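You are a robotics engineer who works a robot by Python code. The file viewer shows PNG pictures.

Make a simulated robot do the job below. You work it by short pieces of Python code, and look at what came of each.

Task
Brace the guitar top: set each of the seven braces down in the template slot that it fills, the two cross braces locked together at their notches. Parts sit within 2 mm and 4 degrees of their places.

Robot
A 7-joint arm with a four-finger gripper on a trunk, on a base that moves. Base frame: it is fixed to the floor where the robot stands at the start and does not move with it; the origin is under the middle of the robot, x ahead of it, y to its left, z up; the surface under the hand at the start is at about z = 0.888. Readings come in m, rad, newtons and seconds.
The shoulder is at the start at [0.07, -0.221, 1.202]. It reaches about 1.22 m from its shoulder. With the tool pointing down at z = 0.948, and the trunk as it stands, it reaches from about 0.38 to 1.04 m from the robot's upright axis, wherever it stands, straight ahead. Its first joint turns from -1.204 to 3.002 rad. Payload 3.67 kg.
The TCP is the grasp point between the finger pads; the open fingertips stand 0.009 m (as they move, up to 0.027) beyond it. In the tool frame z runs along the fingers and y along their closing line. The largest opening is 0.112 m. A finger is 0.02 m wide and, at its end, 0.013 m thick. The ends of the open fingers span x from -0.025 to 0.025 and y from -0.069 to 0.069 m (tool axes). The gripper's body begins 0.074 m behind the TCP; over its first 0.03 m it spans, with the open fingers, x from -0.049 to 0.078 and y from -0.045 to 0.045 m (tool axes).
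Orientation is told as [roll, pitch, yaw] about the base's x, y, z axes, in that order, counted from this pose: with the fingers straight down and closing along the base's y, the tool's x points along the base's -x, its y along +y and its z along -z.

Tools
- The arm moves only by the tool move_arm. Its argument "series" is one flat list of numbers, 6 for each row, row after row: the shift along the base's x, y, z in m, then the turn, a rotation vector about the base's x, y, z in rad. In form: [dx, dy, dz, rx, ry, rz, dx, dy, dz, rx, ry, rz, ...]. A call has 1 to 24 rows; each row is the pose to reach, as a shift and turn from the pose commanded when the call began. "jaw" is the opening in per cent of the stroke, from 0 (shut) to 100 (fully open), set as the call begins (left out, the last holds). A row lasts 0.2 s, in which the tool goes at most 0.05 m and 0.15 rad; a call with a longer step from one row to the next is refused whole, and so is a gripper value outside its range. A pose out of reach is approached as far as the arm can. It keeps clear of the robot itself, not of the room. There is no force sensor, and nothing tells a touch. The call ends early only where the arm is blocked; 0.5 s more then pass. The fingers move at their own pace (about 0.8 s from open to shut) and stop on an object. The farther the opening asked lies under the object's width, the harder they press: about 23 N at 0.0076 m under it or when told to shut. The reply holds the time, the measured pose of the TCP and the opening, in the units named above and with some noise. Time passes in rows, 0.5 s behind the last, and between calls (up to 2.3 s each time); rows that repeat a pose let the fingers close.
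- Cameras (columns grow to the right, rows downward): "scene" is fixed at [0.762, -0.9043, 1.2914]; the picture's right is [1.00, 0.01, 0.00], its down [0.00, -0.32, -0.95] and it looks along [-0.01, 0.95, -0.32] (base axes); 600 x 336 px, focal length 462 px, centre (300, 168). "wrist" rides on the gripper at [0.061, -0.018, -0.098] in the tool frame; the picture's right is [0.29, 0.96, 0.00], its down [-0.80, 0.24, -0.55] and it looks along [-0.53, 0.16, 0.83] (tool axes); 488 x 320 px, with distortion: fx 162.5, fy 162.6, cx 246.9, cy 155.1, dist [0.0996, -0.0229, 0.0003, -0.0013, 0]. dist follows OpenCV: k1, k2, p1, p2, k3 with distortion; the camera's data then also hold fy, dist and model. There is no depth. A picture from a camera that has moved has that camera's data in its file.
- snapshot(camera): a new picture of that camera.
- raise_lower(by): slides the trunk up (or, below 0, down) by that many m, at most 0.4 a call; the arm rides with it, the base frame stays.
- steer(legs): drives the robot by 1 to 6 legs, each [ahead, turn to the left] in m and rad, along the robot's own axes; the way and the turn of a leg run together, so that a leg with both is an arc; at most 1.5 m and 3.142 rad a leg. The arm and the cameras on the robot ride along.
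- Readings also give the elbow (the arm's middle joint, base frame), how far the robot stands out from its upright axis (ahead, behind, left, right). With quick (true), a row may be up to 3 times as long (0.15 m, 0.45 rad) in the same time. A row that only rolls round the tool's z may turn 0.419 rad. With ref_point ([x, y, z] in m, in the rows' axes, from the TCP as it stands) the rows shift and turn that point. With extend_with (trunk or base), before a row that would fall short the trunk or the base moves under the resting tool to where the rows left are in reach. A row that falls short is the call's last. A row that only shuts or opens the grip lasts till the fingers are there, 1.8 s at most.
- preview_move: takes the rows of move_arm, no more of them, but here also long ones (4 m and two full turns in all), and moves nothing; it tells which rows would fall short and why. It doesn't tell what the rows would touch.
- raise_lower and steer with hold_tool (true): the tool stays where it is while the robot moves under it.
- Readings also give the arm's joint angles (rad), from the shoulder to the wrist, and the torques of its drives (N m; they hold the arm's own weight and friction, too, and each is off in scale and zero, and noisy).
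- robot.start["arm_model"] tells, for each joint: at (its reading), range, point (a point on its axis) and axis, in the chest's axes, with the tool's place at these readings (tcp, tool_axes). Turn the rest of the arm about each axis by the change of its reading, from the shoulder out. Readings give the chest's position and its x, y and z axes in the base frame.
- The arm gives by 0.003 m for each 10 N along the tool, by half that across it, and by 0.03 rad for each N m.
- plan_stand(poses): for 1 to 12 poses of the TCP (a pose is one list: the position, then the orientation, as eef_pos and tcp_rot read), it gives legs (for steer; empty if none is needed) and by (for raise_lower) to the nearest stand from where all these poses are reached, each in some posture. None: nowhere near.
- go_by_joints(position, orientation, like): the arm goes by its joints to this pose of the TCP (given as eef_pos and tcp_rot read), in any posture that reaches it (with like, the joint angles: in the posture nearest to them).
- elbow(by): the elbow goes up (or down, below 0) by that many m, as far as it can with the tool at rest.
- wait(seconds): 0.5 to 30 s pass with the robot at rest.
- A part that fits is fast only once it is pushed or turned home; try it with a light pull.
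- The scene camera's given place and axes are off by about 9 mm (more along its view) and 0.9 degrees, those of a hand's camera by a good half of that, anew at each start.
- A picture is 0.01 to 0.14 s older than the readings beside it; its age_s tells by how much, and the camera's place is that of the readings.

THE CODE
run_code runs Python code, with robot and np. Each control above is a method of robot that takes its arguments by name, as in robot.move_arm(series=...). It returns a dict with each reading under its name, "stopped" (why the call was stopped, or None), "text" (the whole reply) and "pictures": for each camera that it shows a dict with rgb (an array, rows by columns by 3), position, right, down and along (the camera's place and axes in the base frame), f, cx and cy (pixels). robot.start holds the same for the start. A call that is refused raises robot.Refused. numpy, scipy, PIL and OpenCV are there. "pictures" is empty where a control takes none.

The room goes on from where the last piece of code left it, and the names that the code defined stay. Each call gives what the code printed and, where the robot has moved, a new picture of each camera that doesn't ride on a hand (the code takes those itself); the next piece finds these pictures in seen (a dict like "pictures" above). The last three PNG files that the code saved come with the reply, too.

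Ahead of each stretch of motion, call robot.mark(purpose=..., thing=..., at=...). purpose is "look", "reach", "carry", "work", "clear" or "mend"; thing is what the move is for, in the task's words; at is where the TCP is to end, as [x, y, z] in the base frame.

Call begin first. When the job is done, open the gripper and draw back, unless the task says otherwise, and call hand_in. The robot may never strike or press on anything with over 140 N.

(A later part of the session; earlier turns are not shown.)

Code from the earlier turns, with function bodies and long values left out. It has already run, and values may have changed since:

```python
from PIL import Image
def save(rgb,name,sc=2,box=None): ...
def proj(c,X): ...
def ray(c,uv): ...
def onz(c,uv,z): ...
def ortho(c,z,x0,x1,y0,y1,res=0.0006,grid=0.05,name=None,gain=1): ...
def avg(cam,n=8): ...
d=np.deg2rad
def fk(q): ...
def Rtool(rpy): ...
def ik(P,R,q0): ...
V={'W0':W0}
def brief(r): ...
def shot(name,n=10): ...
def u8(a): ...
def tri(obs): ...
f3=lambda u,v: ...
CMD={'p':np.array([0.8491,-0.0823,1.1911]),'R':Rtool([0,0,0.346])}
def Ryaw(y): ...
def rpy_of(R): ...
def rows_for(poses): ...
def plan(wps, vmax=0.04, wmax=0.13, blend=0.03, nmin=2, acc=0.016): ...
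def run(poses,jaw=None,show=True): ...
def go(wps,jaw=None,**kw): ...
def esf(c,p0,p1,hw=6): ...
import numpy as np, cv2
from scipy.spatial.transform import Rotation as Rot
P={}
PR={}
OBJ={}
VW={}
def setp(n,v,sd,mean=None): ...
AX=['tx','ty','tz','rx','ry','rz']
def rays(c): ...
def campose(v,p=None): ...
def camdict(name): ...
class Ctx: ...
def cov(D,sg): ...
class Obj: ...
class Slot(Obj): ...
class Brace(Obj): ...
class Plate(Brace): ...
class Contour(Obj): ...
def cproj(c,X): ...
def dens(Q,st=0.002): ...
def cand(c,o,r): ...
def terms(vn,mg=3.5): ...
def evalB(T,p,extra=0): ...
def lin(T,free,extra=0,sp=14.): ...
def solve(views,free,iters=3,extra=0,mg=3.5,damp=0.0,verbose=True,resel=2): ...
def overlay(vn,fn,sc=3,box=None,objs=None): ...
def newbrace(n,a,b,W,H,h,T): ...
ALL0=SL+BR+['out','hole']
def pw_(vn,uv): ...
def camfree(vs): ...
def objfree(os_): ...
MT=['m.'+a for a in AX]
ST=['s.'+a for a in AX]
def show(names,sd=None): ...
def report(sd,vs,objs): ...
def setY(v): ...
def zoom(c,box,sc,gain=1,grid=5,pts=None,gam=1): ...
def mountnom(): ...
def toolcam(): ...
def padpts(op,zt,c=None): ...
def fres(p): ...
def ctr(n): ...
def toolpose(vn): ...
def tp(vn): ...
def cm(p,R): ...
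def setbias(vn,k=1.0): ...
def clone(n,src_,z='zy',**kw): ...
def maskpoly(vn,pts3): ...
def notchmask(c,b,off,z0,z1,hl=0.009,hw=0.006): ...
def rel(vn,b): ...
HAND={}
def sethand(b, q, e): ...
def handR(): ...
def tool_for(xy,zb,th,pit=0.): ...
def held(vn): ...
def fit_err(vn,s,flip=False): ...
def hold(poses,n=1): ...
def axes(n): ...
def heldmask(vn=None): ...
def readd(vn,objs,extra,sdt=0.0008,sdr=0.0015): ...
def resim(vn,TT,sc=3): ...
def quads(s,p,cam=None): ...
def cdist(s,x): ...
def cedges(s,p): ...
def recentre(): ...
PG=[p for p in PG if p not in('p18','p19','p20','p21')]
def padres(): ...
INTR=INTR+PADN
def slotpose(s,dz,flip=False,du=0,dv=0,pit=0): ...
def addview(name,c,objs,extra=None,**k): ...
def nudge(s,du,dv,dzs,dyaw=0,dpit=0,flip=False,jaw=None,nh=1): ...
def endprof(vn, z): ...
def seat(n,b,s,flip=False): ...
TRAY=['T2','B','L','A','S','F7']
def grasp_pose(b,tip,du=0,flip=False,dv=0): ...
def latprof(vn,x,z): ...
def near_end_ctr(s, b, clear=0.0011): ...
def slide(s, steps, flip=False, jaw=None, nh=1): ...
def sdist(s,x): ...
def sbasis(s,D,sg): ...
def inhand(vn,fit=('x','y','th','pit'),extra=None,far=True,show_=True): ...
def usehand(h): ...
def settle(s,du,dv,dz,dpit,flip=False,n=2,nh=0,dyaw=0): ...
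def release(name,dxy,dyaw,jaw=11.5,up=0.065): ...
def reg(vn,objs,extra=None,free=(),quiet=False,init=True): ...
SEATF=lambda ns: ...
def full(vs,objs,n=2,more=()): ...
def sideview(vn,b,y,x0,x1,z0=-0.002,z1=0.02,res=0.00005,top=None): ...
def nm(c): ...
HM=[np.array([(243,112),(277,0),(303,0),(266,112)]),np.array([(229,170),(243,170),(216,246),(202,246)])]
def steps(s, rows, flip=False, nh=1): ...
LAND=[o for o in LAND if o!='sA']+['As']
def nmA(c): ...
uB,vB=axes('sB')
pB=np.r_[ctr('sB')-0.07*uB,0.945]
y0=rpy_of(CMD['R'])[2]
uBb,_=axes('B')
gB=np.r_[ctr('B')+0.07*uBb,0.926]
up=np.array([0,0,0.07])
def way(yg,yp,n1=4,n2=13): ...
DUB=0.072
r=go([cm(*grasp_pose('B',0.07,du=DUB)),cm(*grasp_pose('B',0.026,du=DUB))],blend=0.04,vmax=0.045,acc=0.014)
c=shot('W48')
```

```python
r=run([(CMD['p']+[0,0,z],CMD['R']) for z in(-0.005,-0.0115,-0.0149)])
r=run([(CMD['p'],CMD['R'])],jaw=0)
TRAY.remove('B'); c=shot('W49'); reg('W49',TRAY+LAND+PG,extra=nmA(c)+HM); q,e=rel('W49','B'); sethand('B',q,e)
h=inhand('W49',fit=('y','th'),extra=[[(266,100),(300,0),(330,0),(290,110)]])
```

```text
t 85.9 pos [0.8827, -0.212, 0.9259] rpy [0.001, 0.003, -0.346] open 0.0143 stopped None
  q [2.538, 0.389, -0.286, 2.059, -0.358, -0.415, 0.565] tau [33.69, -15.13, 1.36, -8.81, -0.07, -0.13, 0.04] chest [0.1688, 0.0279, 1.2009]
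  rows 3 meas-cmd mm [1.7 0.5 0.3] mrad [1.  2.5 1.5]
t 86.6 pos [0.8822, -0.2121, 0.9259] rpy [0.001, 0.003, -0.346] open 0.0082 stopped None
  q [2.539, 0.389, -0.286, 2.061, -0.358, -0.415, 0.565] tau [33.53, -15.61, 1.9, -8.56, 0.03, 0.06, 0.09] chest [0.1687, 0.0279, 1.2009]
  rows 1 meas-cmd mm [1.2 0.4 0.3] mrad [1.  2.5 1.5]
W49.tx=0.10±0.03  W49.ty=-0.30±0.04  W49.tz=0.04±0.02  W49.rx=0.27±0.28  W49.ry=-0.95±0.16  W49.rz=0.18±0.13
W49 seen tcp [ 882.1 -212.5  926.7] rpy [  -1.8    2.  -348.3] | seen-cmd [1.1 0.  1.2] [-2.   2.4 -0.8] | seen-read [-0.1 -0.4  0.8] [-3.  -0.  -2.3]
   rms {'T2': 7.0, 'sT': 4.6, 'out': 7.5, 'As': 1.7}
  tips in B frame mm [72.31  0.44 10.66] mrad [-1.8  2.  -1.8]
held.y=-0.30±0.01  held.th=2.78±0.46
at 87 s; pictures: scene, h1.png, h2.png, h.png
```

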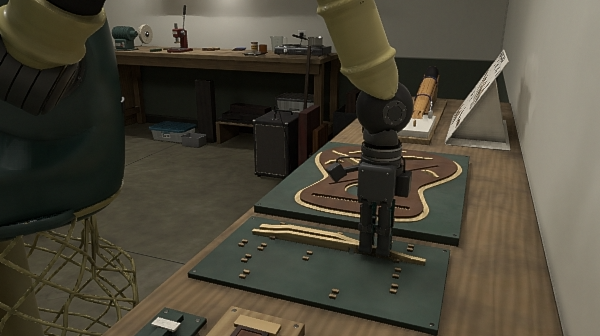

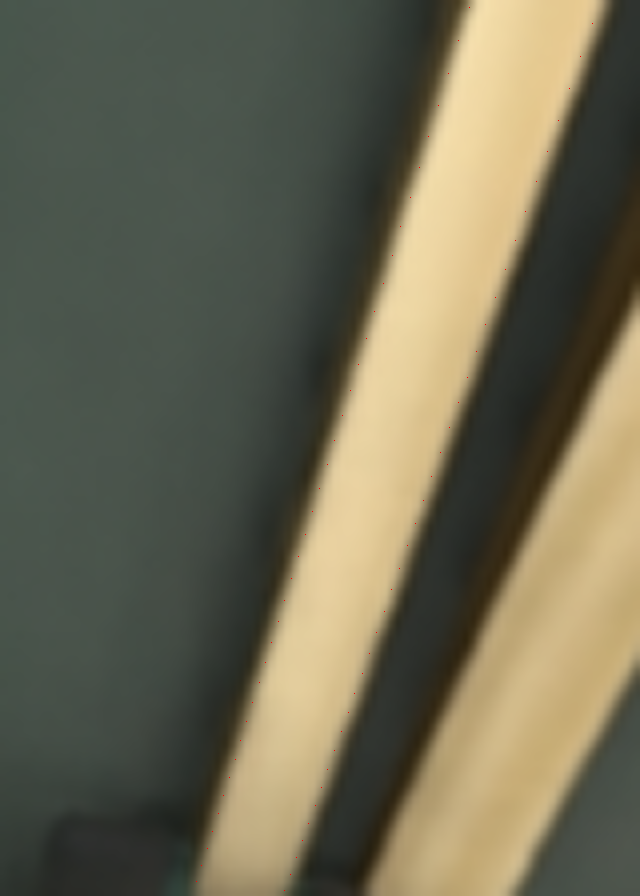

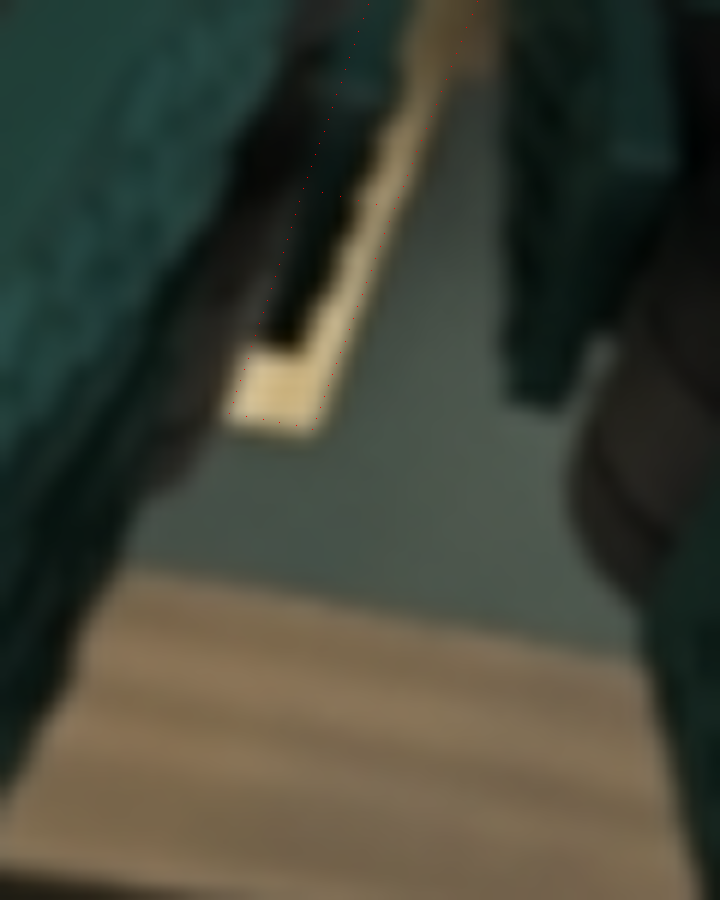

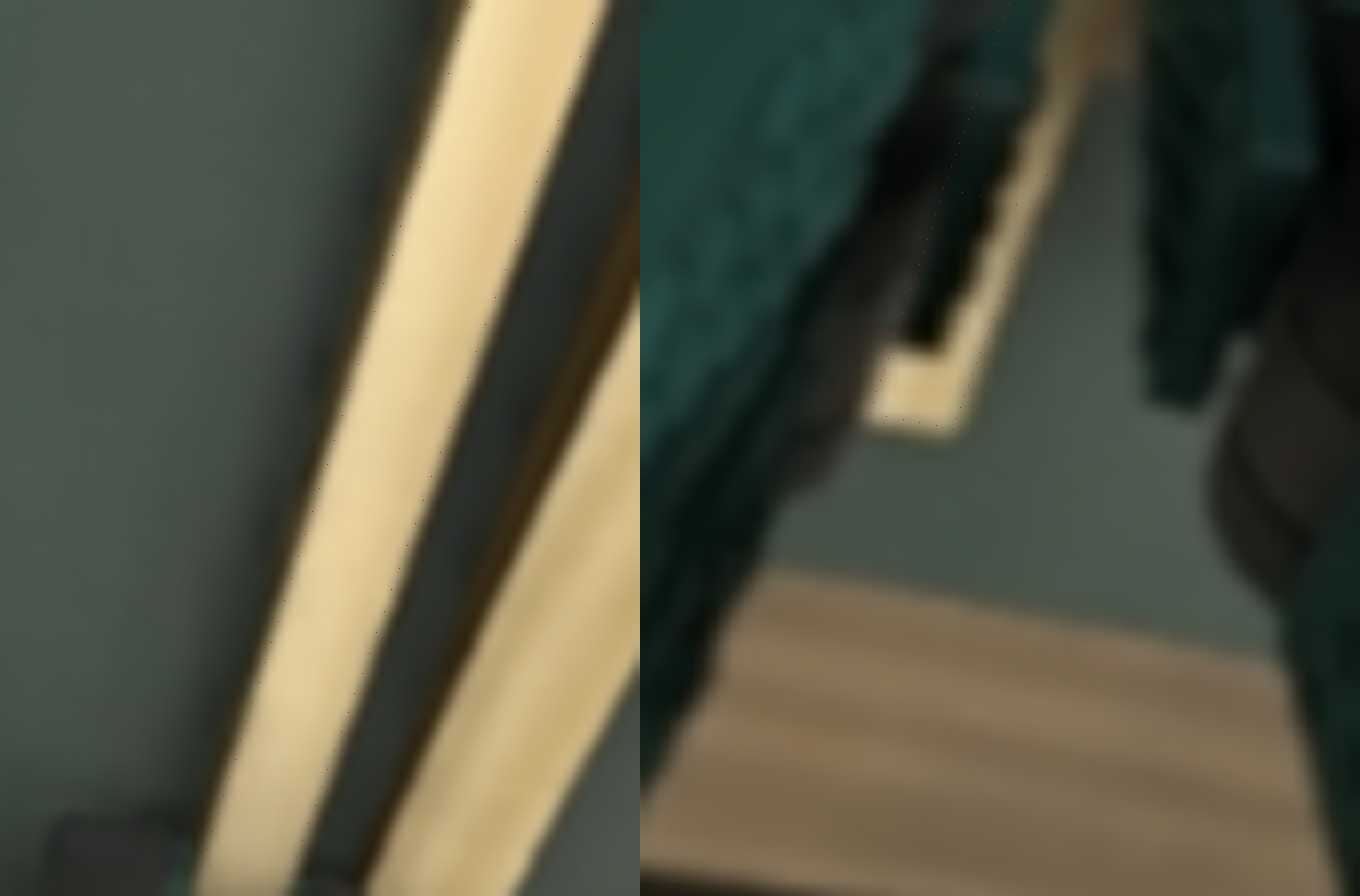

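```python
usehand(h); HAND['o'][2]-=0.00015; HB0={k:np.copy(v) for k,v in HAND.items()}
def slotpose(s,dz,flip=False,du=0,dv=0,pit=0):
    u_,v_=axes(s); sg=-1 if flip else 1
    return tool_for(ctr(s)+sg*(du*u_+dv*v_),P['zt']+dz,P[s+'.th']-(np.pi if flip else 0),pit)
robot.mark(purpose='carry',thing='cross brace with the notch underneath',at=[float(x) for x in slotpose('sB',-P['dslot'],True)[0]])
BIAS={'p':np.array([0.001,-0.0003,0.0015]),'r':np.array([0.001,0.001,0.005])}
p1,R1=cm(*slotpose('sB',0.055,True,dv=0.03))
poses=plan([(CMD['p']+[0,0,0.068],CMD['R']),(p1,R1)],blend=0.032,vmax=0.04,wmax=0.142,acc=0.016)
print(len(poses),[round(float(np.rad2deg(rpy_of(R)[2]))) for _,R in poses],[round(p[2],3) for p,_ in poses[:6]])
pv=robot.preview_move(series=rows_for(poses))['text']; print(pv)
if len(poses)<=23 and 'every row' in pv:
    r=run(hold(poses)); print(r['text'])
    c=shot('W50'); reg('W50',TRAY+LAND,extra=heldmask()+nmA(c)); overlay('W50','a.png'); fit_err('W50','sB',True)
    S=avg('scene',8); V['S50']=S
```

```text
20 [-20, -20, -27, -35, -43, -51, -59, -67, -75, -83, -92, -100, -108, -116, -124, -132, -140, -148, -154, -156] [np.float64(0.941), np.float64(0.973), np.float64(0.994), np.float64(0.994), np.float64(0.994), np.float64(0.994)]
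every row is in reach
t 91.2 pos [0.9076, 0.0923, 0.9978] rpy [-0.001, 0.004, -2.713] open 0.0082 stopped None
  q [2.477, -0.258, -0.154, 1.885, 0.494, -0.665, 2.698] tau [39.89, 7.54, -7.24, -11.73, -0.05, 0.08, 0.04] chest [0.1677, 0.0294, 1.2023]
  rows 21 meas-cmd mm [0.6 0.6 0.9] mrad [ 2.7 -0.4  6. ]
time_s: 91.2
eef_pos: [0.9076, 0.0923, 0.9978]
tcp_rot: [-0.001, 0.004, -2.713]
opening: 0.0082
joint angles: [2.477, -0.258, -0.154, 1.885, 0.494, -0.665, 2.698]
joint torques: [39.89, 7.54, -7.24, -11.73, -0.05, 0.08, 0.04]
elbow: [0.583, 0.0807, 1.5763]
joints allow a turn about the tool's z of: [0.0, -6.283]
trunk travel left (down, up): [-0.65, 0.19]
robot x, y, heading: [0.1687, 0.0272, 0.343]
stands out: [0.803, 0.28, 0.3, 0.304]
chest position: [0.1677, 0.0294, 1.2023]
chest axes: [[0.94, 0.3411, -0.0002], [-0.3411, 0.94, 0.0003], [0.0003, -0.0002, 1.0]]
W50.tx=0.50±0.07  W50.ty=1.60±0.08  W50.tz=0.01±0.03  W50.rx=4.30±0.38  W50.ry=1.19±0.19  W50.rz=1.97±0.15
W50 seen tcp [908.6  92.4 997.9] rpy [ 1.6000e+00  5.7000e+00 -2.7134e+03] | seen-cmd [1.6 0.7 0.9] [ 1.1 -3.1  5.6] | seen-read [1.  0.1 0.1] [-1.7 -2.7 -0.4]
   rms {'T2': 4.9, 'sT': 4.4, 'sB': 8.6, 'out': 6.1, 'hole': 5.7, 'As': 6.3}
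  B foot in sB frame mm [-1.16 29.36 54.72] mrad [1.6 3.8 0.6] ends y [29.26 29.46] z [55.31 54.13]
at 91 s; pictures: scene, a.png
```

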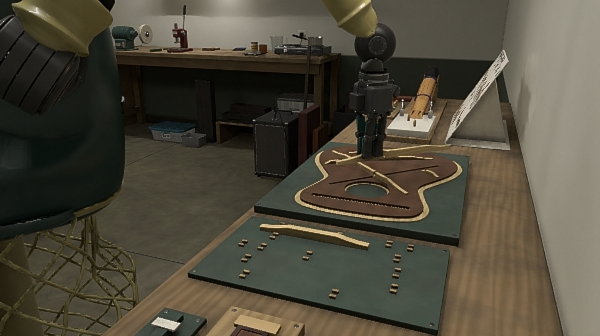

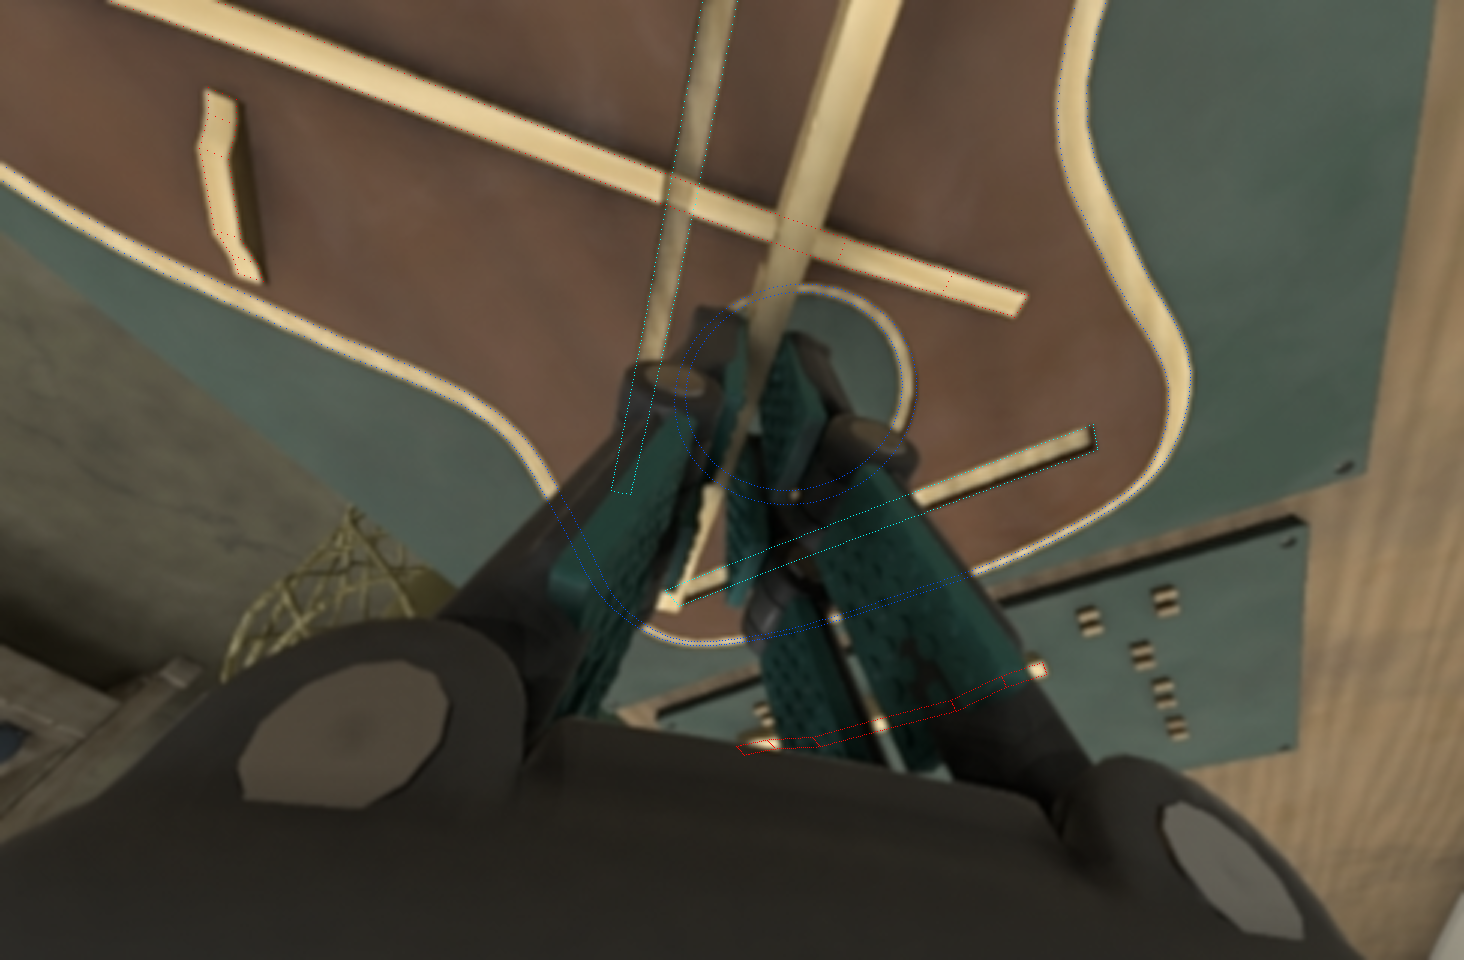

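```python
def nmA(c): return notchmask(c,'As',0.0474,0.007,0.017,hl=0.006,hw=0.005)
OBJ['F3s'].passive=False; P['F3s.z']=P['zt']-P['dslot']
readd('W50',TRAY+LAND,heldmask()+nmA(V['W50']),sdt=0.001,sdr=0.002); readd('W47',['T2','B']+LAND,nmA(V['W47']),sdt=0.001,sdr=0.002)
readd('W48',['T2','B']+LAND+PG,notchmask(V['W48'],'B',0.0325,0,0.009,hl=0.007),sdt=0.001,sdr=0.002)
for k in('W39','W42','W49'):
    for a in AX: PR[k+'.'+a]=(0,0.001 if a[0]=='t' else 0.002)
VW['W42']['objs']=[o for o in VW['W42']['objs'] if o not in('sA','F3s')]
for k in('W14','W15','W17','W18','W23','W24','W26','W27','W31','W34','W39','W47','W48'): VW[k]['objs']=[o for o in VW[k]['objs'] if not(o=='F3s' and k!='W14')]
VS=['W0','W1','W2','W4','W5','W8','W9','W14','W15','W17','W23','W24','W26','W31','W34','W39','W42','W47','W48','W50','S0']
def full(vs,objs,n=2,more=()):
    for k in range(n):
        recentre()
        for m_ in more:
            if m_.endswith('.z'): PR[m_]=(P['zt']-P['dslot'],0.003)
        sd,TT=solve(vs,camfree(vs)+MT+ST+INTR+objfree(objs)+list(more),iters=2,verbose=False,resel=2)
        print(np.round(ctr('sFL')*1000,2),np.round(ctr('A')*1000,2),round(P['zt'],5),round(P['A.L'],5),np.sqrt(np.mean(np.concatenate([T['r'] for T in TT])**2)).round(3))
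    return sd,TT
SE=['F3s','F7s','Ss','Ls','As']
sd,TT=full(VS,ALL0+PG+['T2'],2,SEATF(SE)); TIP=P['pad.tip']
def seatrep(n,s,flip=False):
    u_,v_=axes(s); q=ctr(n)-ctr(s); dth=(P[n+'.th']-P[s+'.th']+np.pi/2)%np.pi-np.pi/2
    print(n,'along %.2f across %.2f mm, turn %.1f mrad, foot above floor %.2f mm, pitch %.1f mrad'%(q@u_*1e3,q@v_*1e3,dth*1e3,(P[n+'.z']-P['zt']+P['dslot'])*1e3,P[n+'.pit']*1e3))
for n,s in zip(SE,['sFL','sFR','sS','sL','sA']): seatrep(n,s)
show(MT,sd); show(OBJ['sB'].names()+['B.L','B.W'],sd); tp('W50')
solve(['W49'],camfree(['W49']),iters=3,verbose=False); q,e=rel('W49','B'); sethand('B',q,e); HAND['o'][2]-=0.00015
h=inhand('W49',fit=('y','th','pit'),extra=[[(266,100),(300,0),(330,0),(290,110)]],show_=False)
h=inhand('W50',fit=('y','th','pit'),extra=[[(240,66),(290,70),(290,100),(240,100)],[(226,186),(245,186),(245,200),(228,203)]])
Image.fromarray(np.vstack([sideview('W50','As',0,0.03,0.065,top=P['A.H'])[:440],sideview('W50','As',0,0.03,0.065,top=0.0074)[:440]])).save('b.png')
uA,vA=axes('As'); uB,vB=axes('sB'); print('slot B crosses As at',np.linalg.solve(np.c_[uA,-uB],ctr('sB')-ctr('As'))*1000)
```

```text
[837.63 233.14] [ 780.99 -271.8 ] 0.90594 0.34461 6.306
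[837.6  233.14] [ 780.99 -271.83] 0.90594 0.34458 6.254
F3s along 0.32 across 0.11 mm, turn 3.7 mrad, foot above floor 0.76 mm, pitch 0.0 mrad
F7s along -0.33 across 0.11 mm, turn 2.0 mrad, foot above floor 0.37 mm, pitch 0.0 mrad
Ss along -0.31 across 0.07 mm, turn -2.3 mrad, foot above floor 0.37 mm, pitch 0.0 mrad
Ls along -0.56 across 0.09 mm, turn -3.3 mrad, foot above floor 0.53 mm, pitch 0.0 mrad
As along -0.58 across 0.15 mm, turn 1.2 mrad, foot above floor 0.22 mm, pitch 0.0 mrad
m.tx=0.58±0.10  m.ty=-0.14±0.23  m.tz=7.52±0.44  m.rx=9.79±0.57  m.ry=8.55±0.58  m.rz=-5.10±0.73
sB.x=961.33±0.31  sB.y=149.18±0.26  sB.th=431.11±0.82  sB.L=316.55±0.35  sB.W=8.95±0.02  zt=905.94±0.52  dslot=5.91±0.01  B.L=314.72±0.34  B.W=7.66±0.01
W50 seen tcp [909.1  92.8 997.9] rpy [ 1.2000e+00  3.3000e+00 -2.7136e+03] | seen-cmd [2.1 1.1 0.9] [ 0.4 -0.8  5.4] | seen-read [1.5 0.5 0.1] [-2.3 -0.3 -0.6]
  tips in B frame mm [72.21  0.33 10.53] mrad [-1.3  2.2 -2.2]
held.y=-0.26±0.01  held.th=2.50±0.46  held.pit=-2.90±0.90
held.y=-0.25±0.02  held.th=-0.38±0.67  held.pit=-4.76±0.85
slot B crosses As at [ 48.2064573  -32.38769514]
at 91 s; pictures: h2.png, h.png, b.png
```

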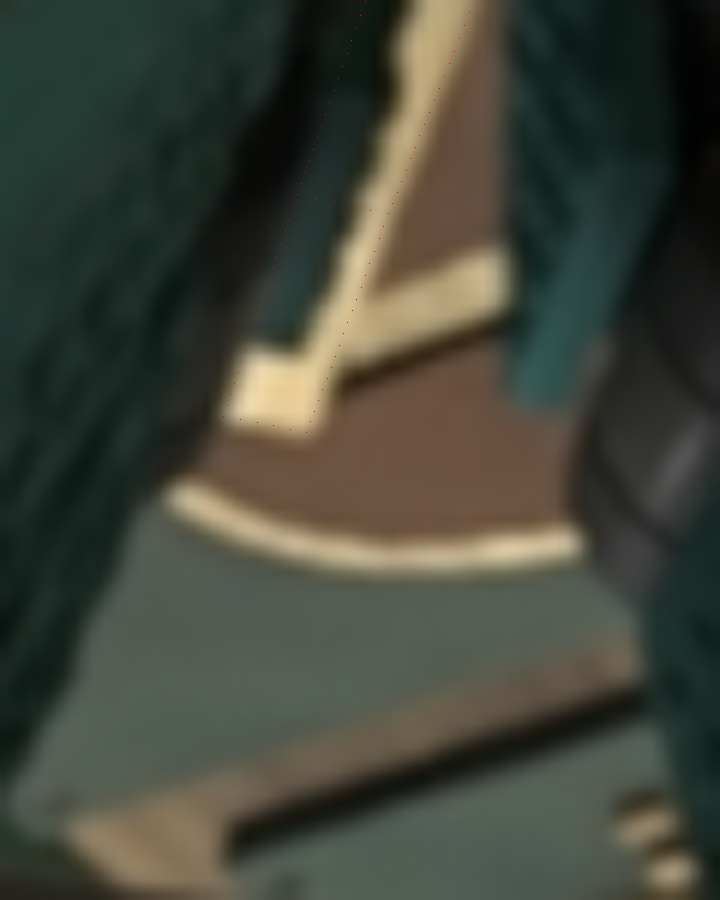

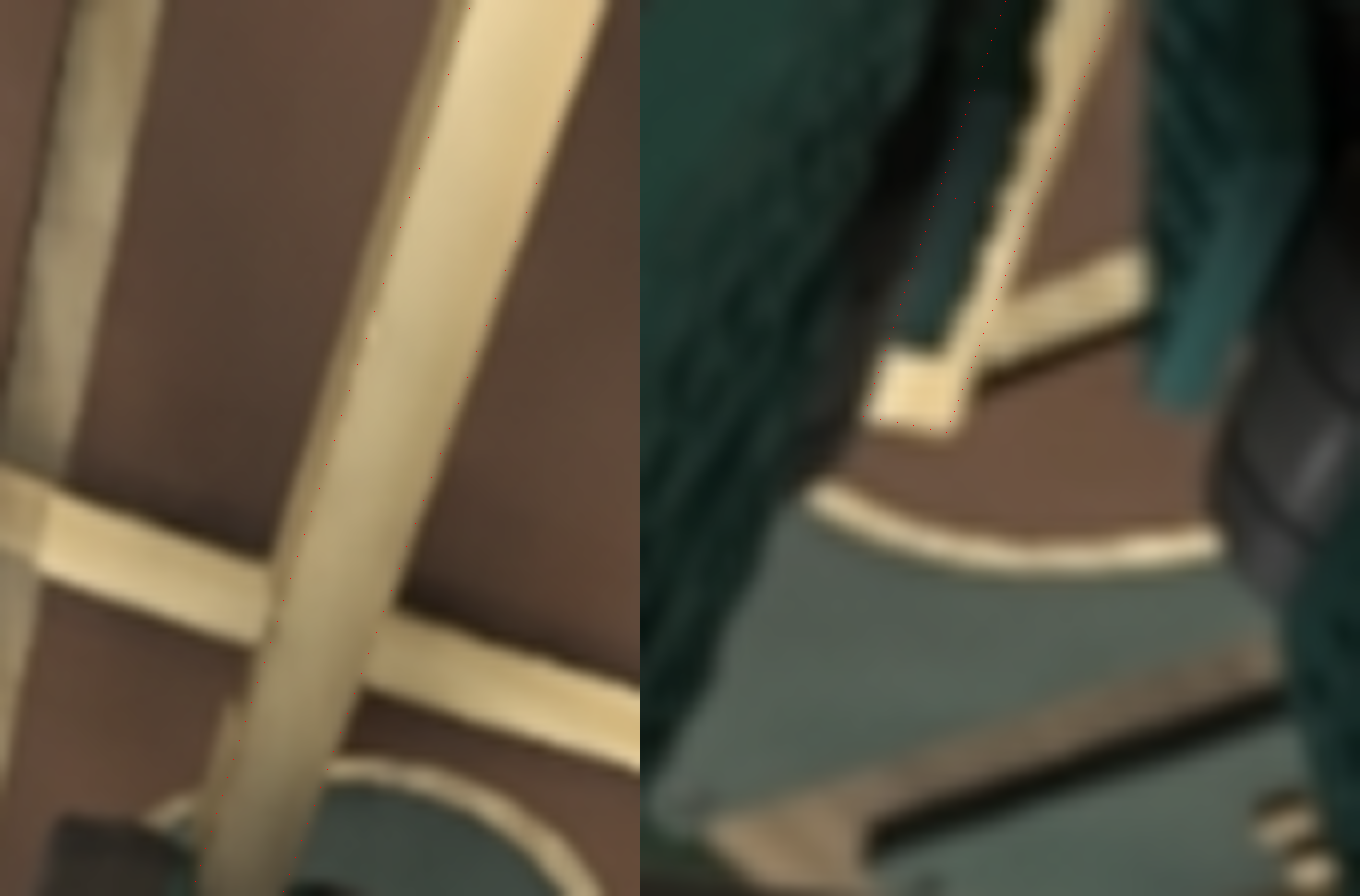

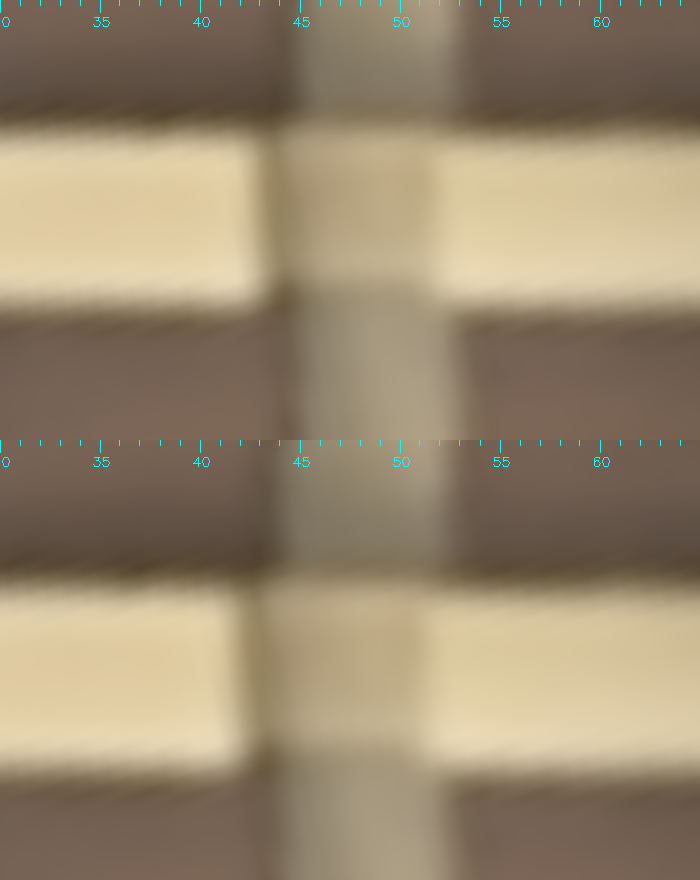

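```python
HAND['o'][1]=-0.00025; HAND['yaw']=0.0; HAND['pit']=-0.0028
def heldobj(vn):
    o,Rb=held(vn); e=Rot.from_matrix(Rb).as_euler('xyz'); mm=dict(OBJ[HAND['b']].m)
    for k,val,s_ in(('x',o[0],1e-4),('y',o[1],1e-4),('z',o[2],0.002),('th',e[2],1e-4),('pit',e[1],0.02),('rol',0,1e-4)): setp('hw.'+k,val,s_); mm[k]='hw.'+k
    Brace('hw',mm)
heldobj('W50'); addview('S50',V['S50'],['hw']); overlay('S50','c.png',9,(320,125,470,185))
def Berr(vn):
    q,e=fit_err(vn,'sB',True); o,Rb=held(vn); so,Rs=OBJ['sB'].frame(P); Rs=Rs@np.diag([-1,-1,1.]); n=Rs.T@(o+Rb[:,0]*0.0325-so)
    print('   at the notch: across %.2f  foot %.2f mm'%(n[1]*1e3,n[2]*1e3)); return q,e,n
setbias('W50'); al=0.009
def Bpose(zn,dv,du=-0.0001,pit=al): return slotpose('sB',zn+0.0325*pit,True,du=du,dv=dv,pit=pit)
r=run(hold(plan([cm(*Bpose(0.038,-0.0009)),cm(*Bpose(0.0145,-0.0009))],acc=0.011,blend=0.018)))
c=shot('W51'); reg('W51',TRAY+LAND,extra=heldmask()+nmA(c)); overlay('W51','a.png'); q,e,n=Berr('W51')
Image.fromarray(zoom(V['W51'],(225,45,300,115),12,1.1,gam=.8)).save('b.png')
```

```text
t 92.6 pos [0.894, 0.119, 0.9557] rpy [0.004, 0.011, -2.712] open 0.0082 stopped None
  q [2.431, -0.265, -0.094, 1.895, 0.485, -0.579, 2.751] tau [40.9, 7.31, -6.59, -10.68, -0.08, 0.01, 0.13] chest [0.1678, 0.0294, 1.2023]
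  rows 5 meas-cmd mm [ 1.   0.6 -0.5] mrad [-3.5 -1.7  3.8]
W51.tx=-1.04±0.04  W51.ty=1.03±0.03  W51.tz=-0.82±0.01  W51.rx=0.13±0.19  W51.ry=0.13±0.15  W51.rz=-0.56±0.10
W51 seen tcp [894.4 118.7 957.7] rpy [    4.     11.4 -2711.8] | seen-cmd [1.4 0.4 1.5] [-3.4 -2.1  4.1] | seen-read [ 0.4 -0.3  2. ] [ 0.1 -0.4  0.2]
   rms {'T2': 4.3, 'F3s': 5.3, 'sT': 4.7, 'sB': 2.5, 'out': 5.7, 'hole': 5.3, 'As': 10.4}
  B foot in sB frame mm [ 0.89 -0.3  15.35] mrad [ 4.   8.6 -1.3] ends y [-0.1  -0.51] z [16.71 13.99]
   at the notch: across -0.34  foot 15.07 mm
at 93 s; pictures: scene, c.png, a.png, b.png
```

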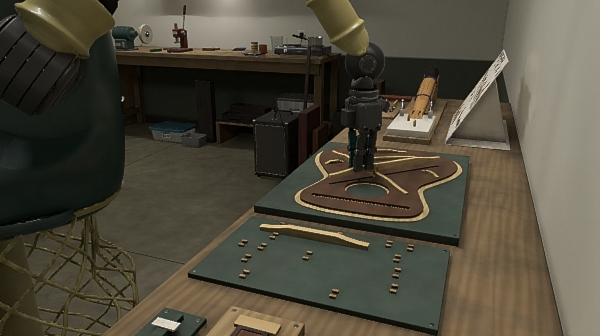

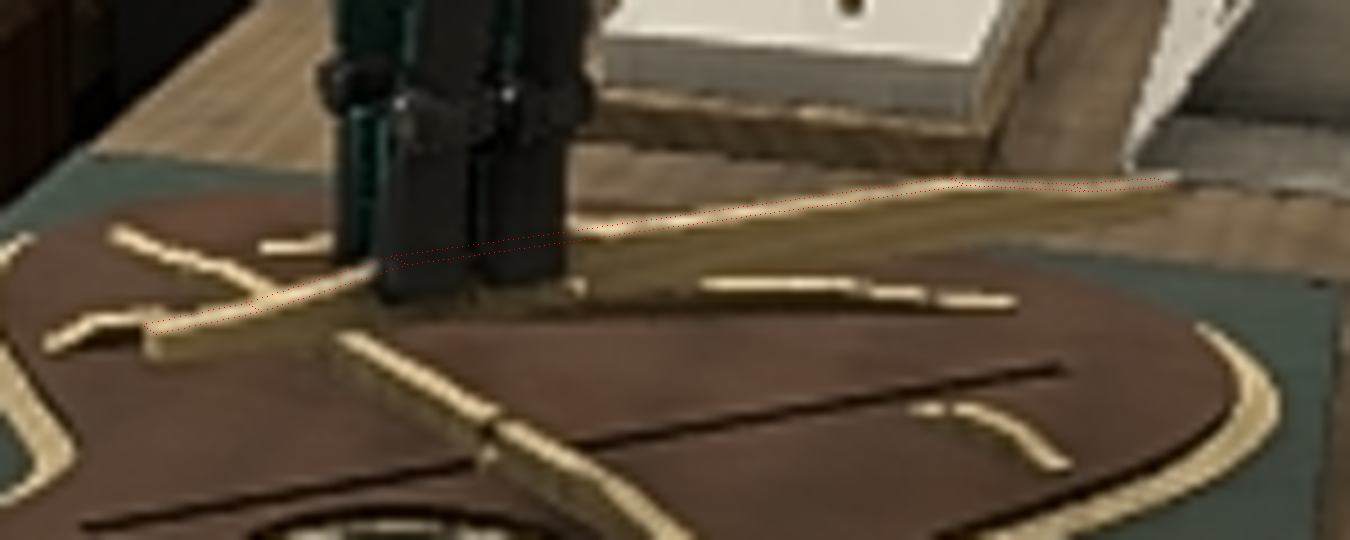

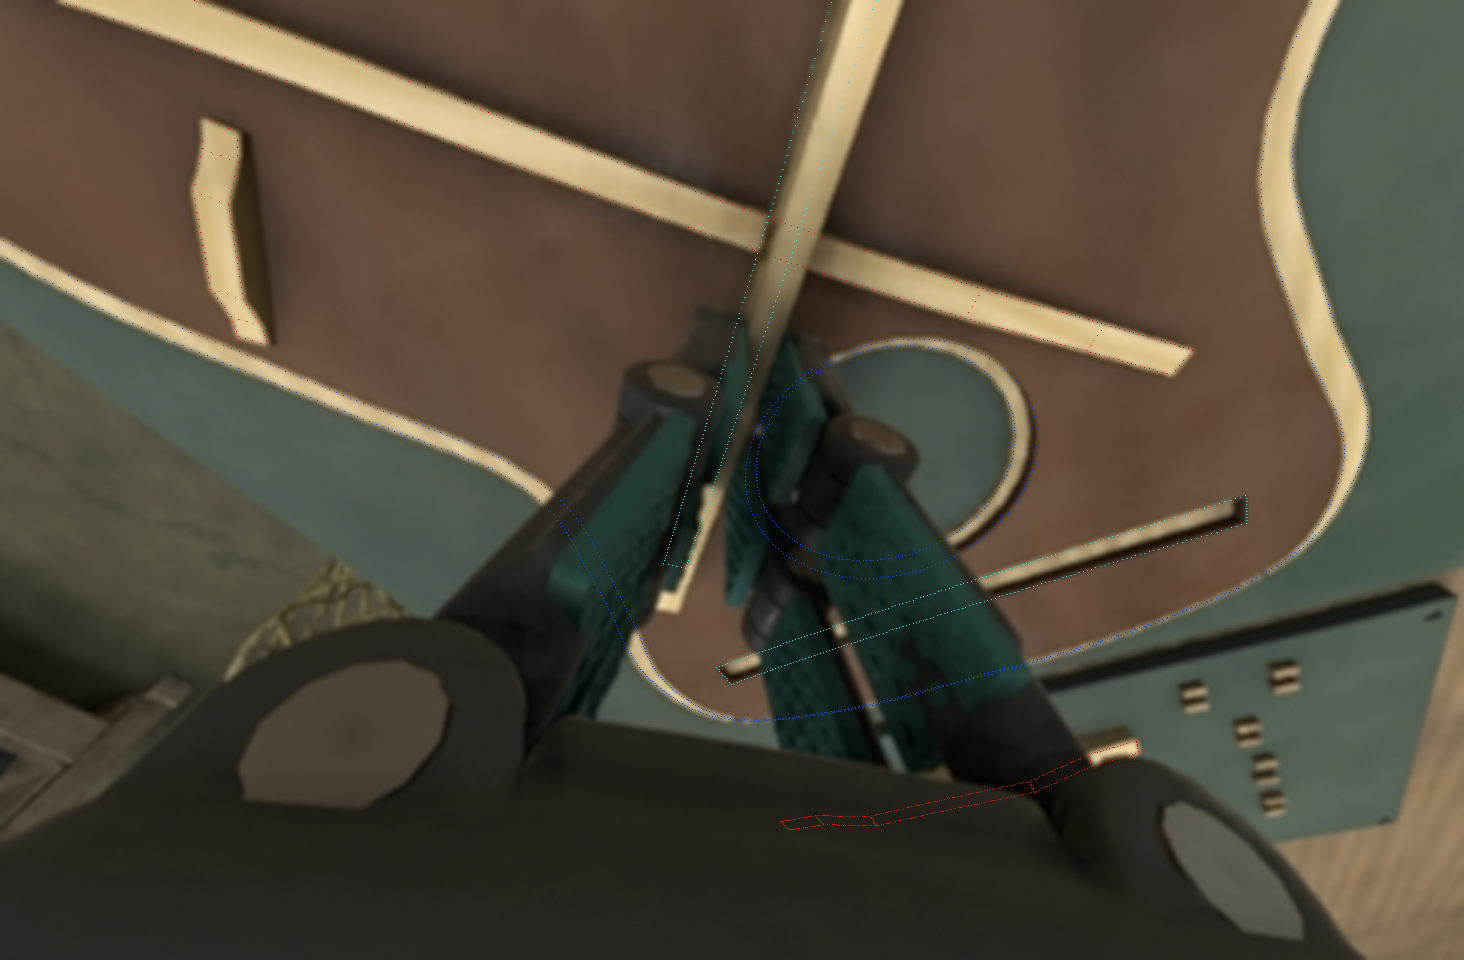

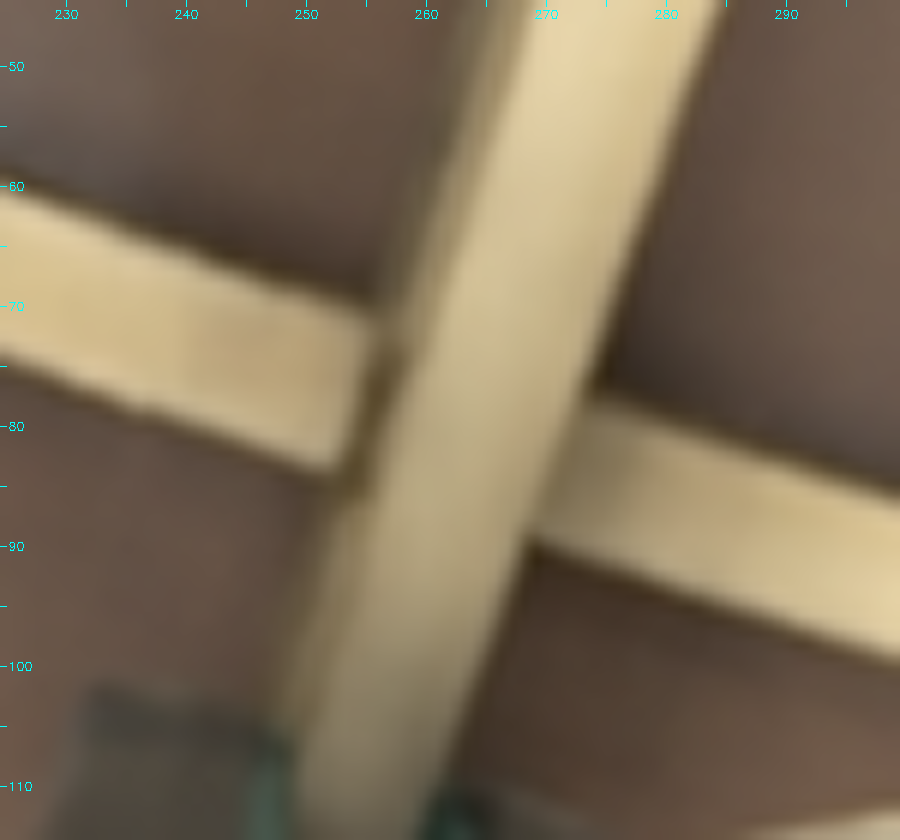

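```python
r=steps('sB',[(-0.0007,-0.0003,-0.0012,0,0),(-0.0007,-0.0003,-0.0025,0,0)],True)
c=shot('W52'); reg('W52',TRAY+LAND,extra=heldmask()+nmA(c)); q,e,n=Berr('W52')
Image.fromarray(zoom(V['W52'],(225,45,300,115),12,1.1,gam=.8)).save('b.png')
```

```text
t 93.4 pos [0.8934, 0.1208, 0.9555] rpy [0.004, 0.011, -2.712] open 0.0082 stopped None
  q [2.428, -0.265, -0.094, 1.894, 0.485, -0.576, 2.751] tau [39.88, 7.9, -7.25, -10.96, -0.01, 0.01, 0.12] chest [0.1677, 0.0294, 1.2023]
  rows 3 meas-cmd mm [-0.2  1.9  1.8] mrad [-3.5 -1.7  3.8]
W52.tx=0.27±0.04  W52.ty=-0.57±0.03  W52.tz=-0.93±0.01  W52.rx=0.98±0.19  W52.ry=1.14±0.14  W52.rz=-0.63±0.10
W52 seen tcp [894.8 118.9 955.8] rpy [    4.     11.5 -2711.5] | seen-cmd [ 1.3 -0.1  2.1] [-3.3 -2.2  4.3] | seen-read [ 1.4 -1.9  0.3] [ 0.2 -0.5  0.5]
   rms {'T2': 3.5, 'F3s': 5.5, 'sT': 5.2, 'sB': 2.4, 'out': 5.9, 'hole': 5.6, 'As': 11.2}
  B foot in sB frame mm [ 0.44 -0.27 13.48] mrad [ 4.   8.7 -1. ] ends y [-0.1  -0.43] z [14.85 12.11]
   at the notch: across -0.30  foot 13.20 mm
at 93 s; pictures: scene, b.png
```

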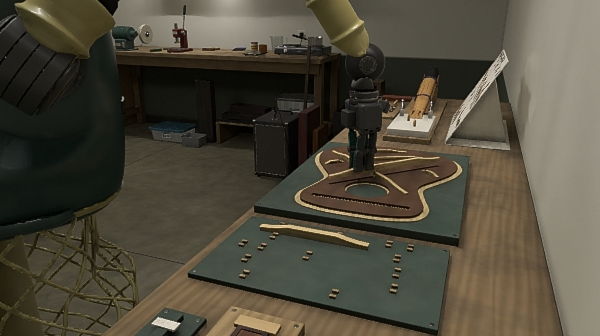

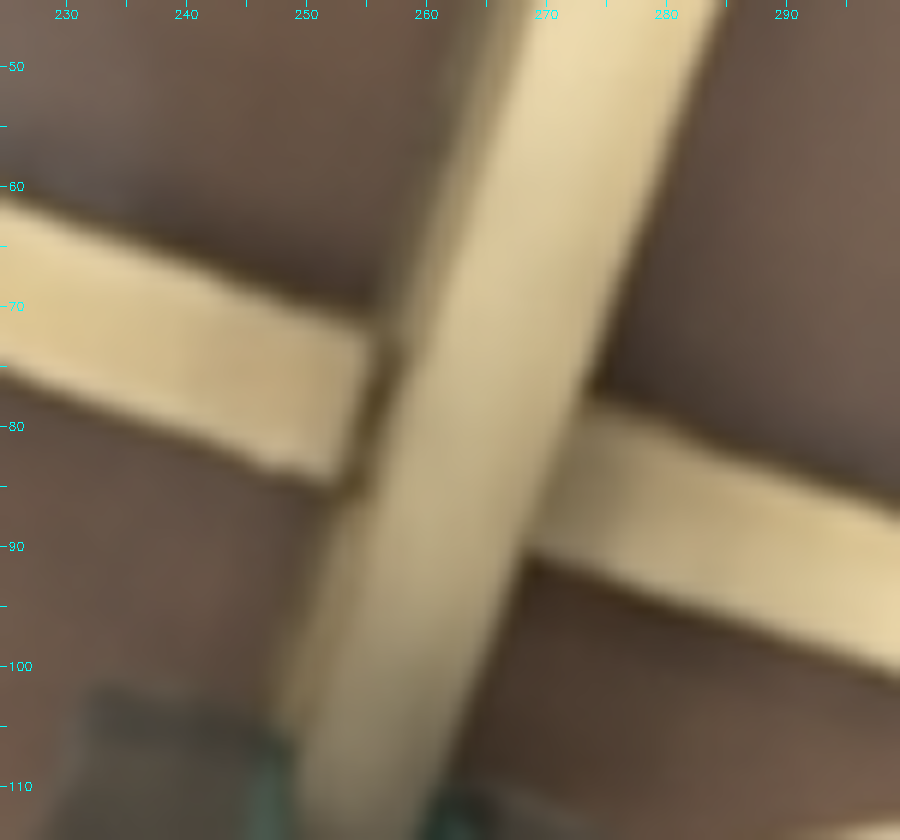

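```python
r=steps('sB',[(-0.0004,-0.0005,-0.001,0,0)],True)
c=shot('W53'); reg('W53',TRAY+LAND,extra=heldmask()+nmA(c)); q,e,n=Berr('W53')
if -0.00135<n[1]<-0.00045:
    r=steps('sB',[(0,0,-0.0018,0,0),(0,0,-0.0036,0,0)],True)
    c=shot('W54'); reg('W54',TRAY+LAND,extra=heldmask()+nmA(c)); q,e,n=Berr('W54')
Image.fromarray(zoom(c,(225,45,300,115),12,1.1,gam=.8)).save('b.png')
```

```text
t 94.1 pos [0.8935, 0.12, 0.9535] rpy [0.004, 0.011, -2.712] open 0.0082 stopped None
  q [2.424, -0.265, -0.094, 1.892, 0.487, -0.576, 2.751] tau [40.67, 8.07, -6.74, -9.99, 0.04, 0.19, 0.07] chest [0.1677, 0.0294, 1.2023]
  rows 2 meas-cmd mm [-0.2  0.5  0.8] mrad [-3.5 -1.7  3.8]
W53.tx=-0.05±0.04  W53.ty=0.34±0.03  W53.tz=-0.22±0.01  W53.rx=0.60±0.21  W53.ry=2.42±0.14  W53.rz=-0.38±0.10
W53 seen tcp [895.6 120.  954.1] rpy [    4.4    11.2 -2711.4] | seen-cmd [1.8 0.5 1.4] [-3.8 -2.   4.4] | seen-read [2.1 0.  0.6] [-0.2 -0.3  0.6]
   rms {'T2': 2.7, 'F3s': 5.6, 'sT': 5.1, 'sB': 1.9, 'out': 5.9, 'hole': 6.2, 'As': 10.9}
  B foot in sB frame mm [-0.68 -1.   11.68] mrad [ 4.4  8.4 -1. ] ends y [-0.85 -1.15] z [13.   10.35]
   at the notch: across -1.03  foot 11.40 mm
t 94.8 pos [0.8946, 0.1183, 0.9486] rpy [0.004, 0.011, -2.712] open 0.0082 stopped None
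  q [2.419, -0.265, -0.093, 1.892, 0.489, -0.569, 2.749] tau [40.93, 7.94, -6.48, -11.05, -0.08, 0.05, 0.13] chest [0.1678, 0.0295, 1.2023]
  rows 3 meas-cmd mm [ 0.9 -1.2 -0.5] mrad [-3.5 -1.7  3.8]
W54.tx=-0.33±0.04  W54.ty=0.29±0.03  W54.tz=-2.20±0.01  W54.rx=0.64±0.20  W54.ry=1.81±0.14  W54.rz=-2.86±0.09
W54 seen tcp [895.3 119.6 950.8] rpy [    3.9    11.1 -2711.6] | seen-cmd [1.6 0.1 1.7] [-3.4 -1.8  4.3] | seen-read [0.7 1.3 2.2] [ 0.2 -0.1  0.4]
   rms {'T2': 2.4, 'F3s': 5.6, 'sT': 5.5, 'sB': 1.9, 'out': 6.0, 'hole': 6.5, 'As': 10.0}
  B foot in sB frame mm [-0.25 -0.76  8.4 ] mrad [ 3.9  8.3 -1.1] ends y [-0.59 -0.93] z [9.72 7.09]
   at the notch: across -0.80  foot 8.13 mm
at 95 s; pictures: scene, b.png
```

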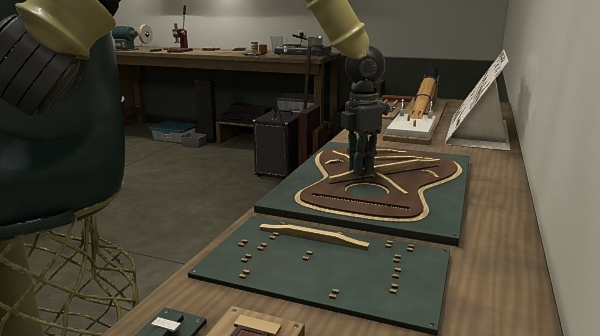

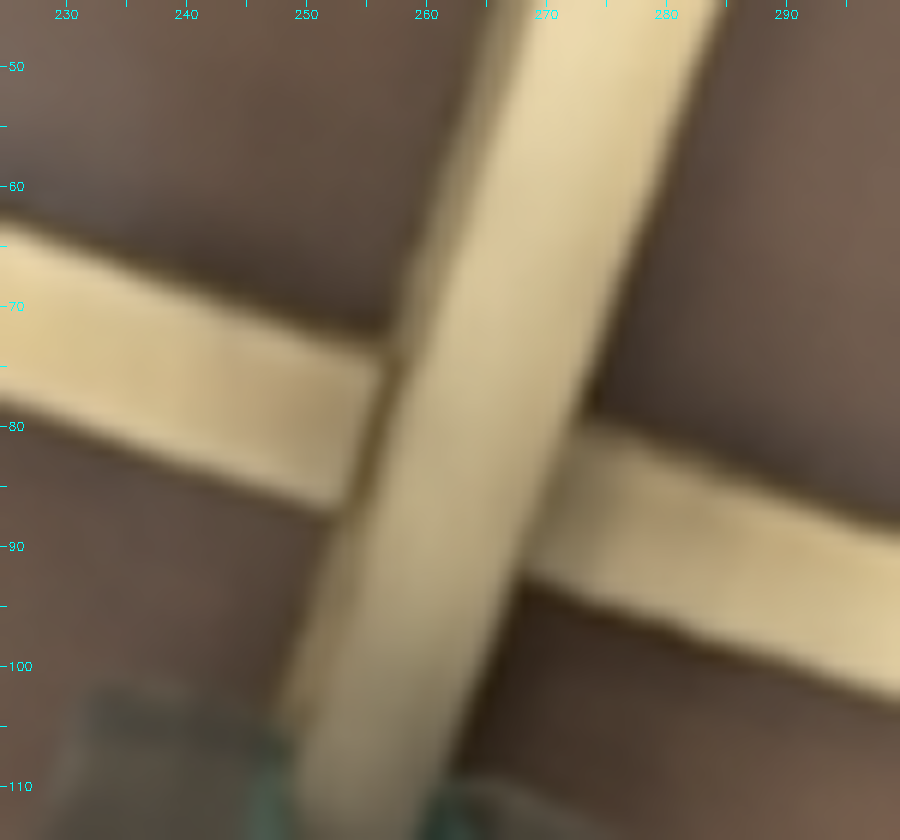

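```python
r=steps('sB',[(0,0.0005,-0.002,0,0),(0,0.0007,-0.004,0,0),(0,0.0007,-0.005,0,0)],True)
c=shot('W55'); reg('W55',TRAY+LAND,extra=heldmask()+nmA(c),free=['As.x','As.y']); q,e,n=Berr('W55'); seatrep('As','sA')
h=inhand('W55',fit=('y','th'),extra=[[(240,66),(290,70),(290,100),(240,100)]],show_=False)
Image.fromarray(zoom(c,(225,45,300,115),12,1.1,gam=.8)).save('b.png')
```

```text
t 96.0 pos [0.8941, 0.1199, 0.9459] rpy [0.004, 0.011, -2.712] open 0.0082 stopped None
  q [2.412, -0.264, -0.094, 1.89, 0.49, -0.564, 2.747] tau [40.64, 7.66, -6.51, -10.81, 0.04, 0.11, 0.18] chest [0.1676, 0.0294, 1.2023]
  rows 4 meas-cmd mm [0.1 1.  1.8] mrad [-3.5 -1.7  3.8]
W55.tx=-0.36±0.05  W55.ty=0.11±0.04  W55.tz=-1.38±0.02  W55.rx=2.73±0.25  W55.ry=-0.09±0.17  W55.rz=-0.88±0.10  As.x=912.22±0.07  As.y=178.95±0.13
W55 seen tcp [895.4 118.9 946.1] rpy [    3.8    11.6 -2711.3] | seen-cmd [1.4 0.  2. ] [-3.1 -2.2  4.5] | seen-read [ 1.3 -1.   0.2] [ 0.4 -0.5  0.7]
   rms {'T2': 2.2, 'F3s': 5.6, 'sT': 5.1, 'sB': 1.7, 'out': 5.8, 'hole': 6.2, 'As': 10.7}
  B foot in sB frame mm [-0.09 -0.12  3.72] mrad [ 3.8  8.8 -0.8] ends y [ 0.01 -0.25] z [5.11 2.34]
   at the notch: across -0.15  foot 3.44 mm
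As along 0.07 across 0.45 mm, turn 1.2 mrad, foot above floor 0.22 mm, pitch 0.0 mrad
held.y=-0.21±0.01  held.th=0.57±0.47
at 96 s; pictures: scene, b.png
```

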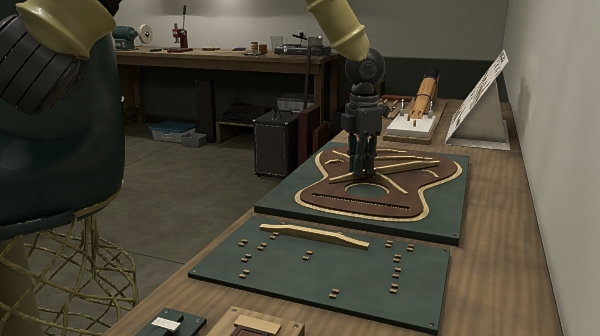

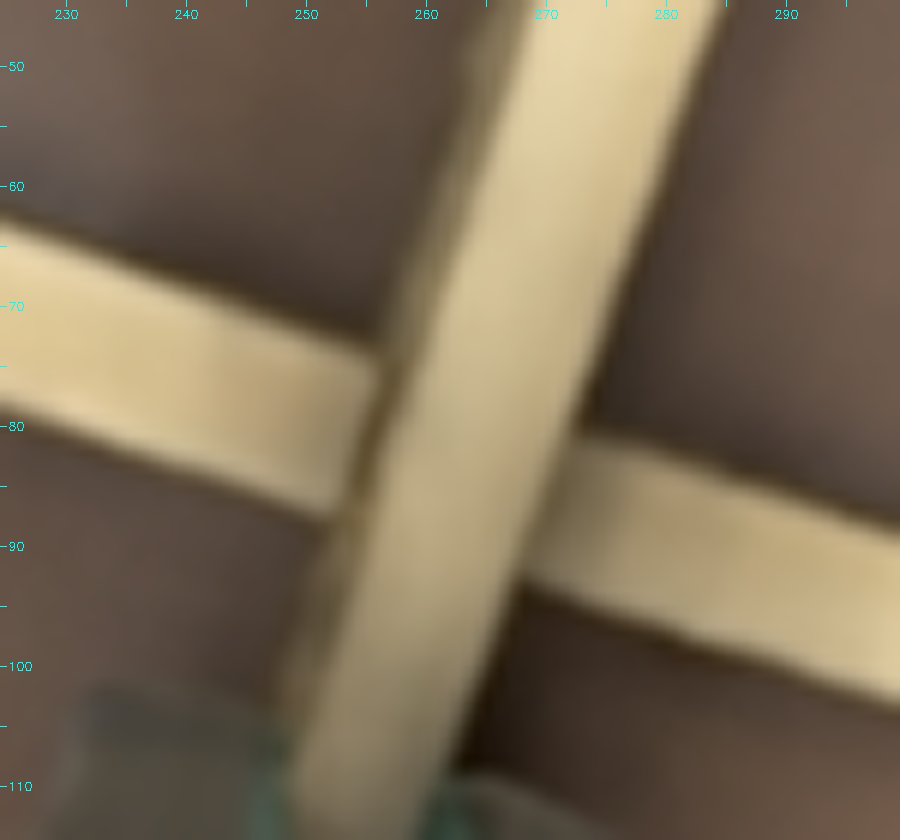

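```python
r=steps('sB',[(-0.0001,0,-0.0015,0,0),(-0.0002,0,-0.003,0,0),(-0.0002,0,-0.0046,0,0)],True)
c=shot('W56'); reg('W56',TRAY+LAND,extra=heldmask()+nmA(c),free=['As.x','As.y']); q,e,n=Berr('W56'); seatrep('As','sA')
h=inhand('W56',fit=('y','th','pit'),extra=[[(240,66),(290,70),(290,100),(240,100)]],show_=False); h=inhand('W55',fit=('y','th','pit'),extra=[[(240,66),(290,70),(290,100),(240,100)]],show_=False)
```

```text
t 96.8 pos [0.8951, 0.1191, 0.9449] rpy [0.005, 0.016, -2.711] open 0.0082 stopped None
  q [2.41, -0.262, -0.093, 1.894, 0.494, -0.553, 2.744] tau [36.18, 7.87, -6.92, -11.03, -0.13, 1.06, 0.26] chest [0.1667, 0.0278, 1.2013]
  rows 4 meas-cmd mm [0.9 0.1 5.4] mrad [-2.4 -6.7  4.8]
W56.tx=0.66±0.05  W56.ty=-0.30±0.04  W56.tz=-1.16±0.02  W56.rx=1.49±0.26  W56.ry=0.82±0.17  W56.rz=1.38±0.10  As.x=911.89±0.06  As.y=178.94±0.12
W56 seen tcp [895.1 118.8 944.9] rpy [    5.9    18.7 -2713.1] | seen-cmd [ 0.9 -0.2  5.4] [-2.1 -9.5  2.6] | seen-read [-0.  -0.3  0. ] [ 0.3 -2.8 -2.2]
   rms {'T2': 2.4, 'F3s': 5.3, 'sT': 5.2, 'sB': 1.9, 'out': 5.6, 'hole': 5.4, 'As': 9.5}
  B foot in sB frame mm [-0.01  0.08  3.06] mrad [ 5.9 15.9 -2.7] ends y [ 0.5  -0.35] z [5.56 0.56]
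   at the notch: across -0.01  foot 2.54 mm
As along -0.07 across 0.15 mm, turn 1.2 mrad, foot above floor 0.22 mm, pitch 0.0 mrad
held.y=-0.20±0.01  held.th=0.24±0.47  held.pit=-4.99±0.83
held.y=-0.21±0.01  held.th=0.32±0.47  held.pit=-5.03±0.83
at 97 s; pictures: scene
```

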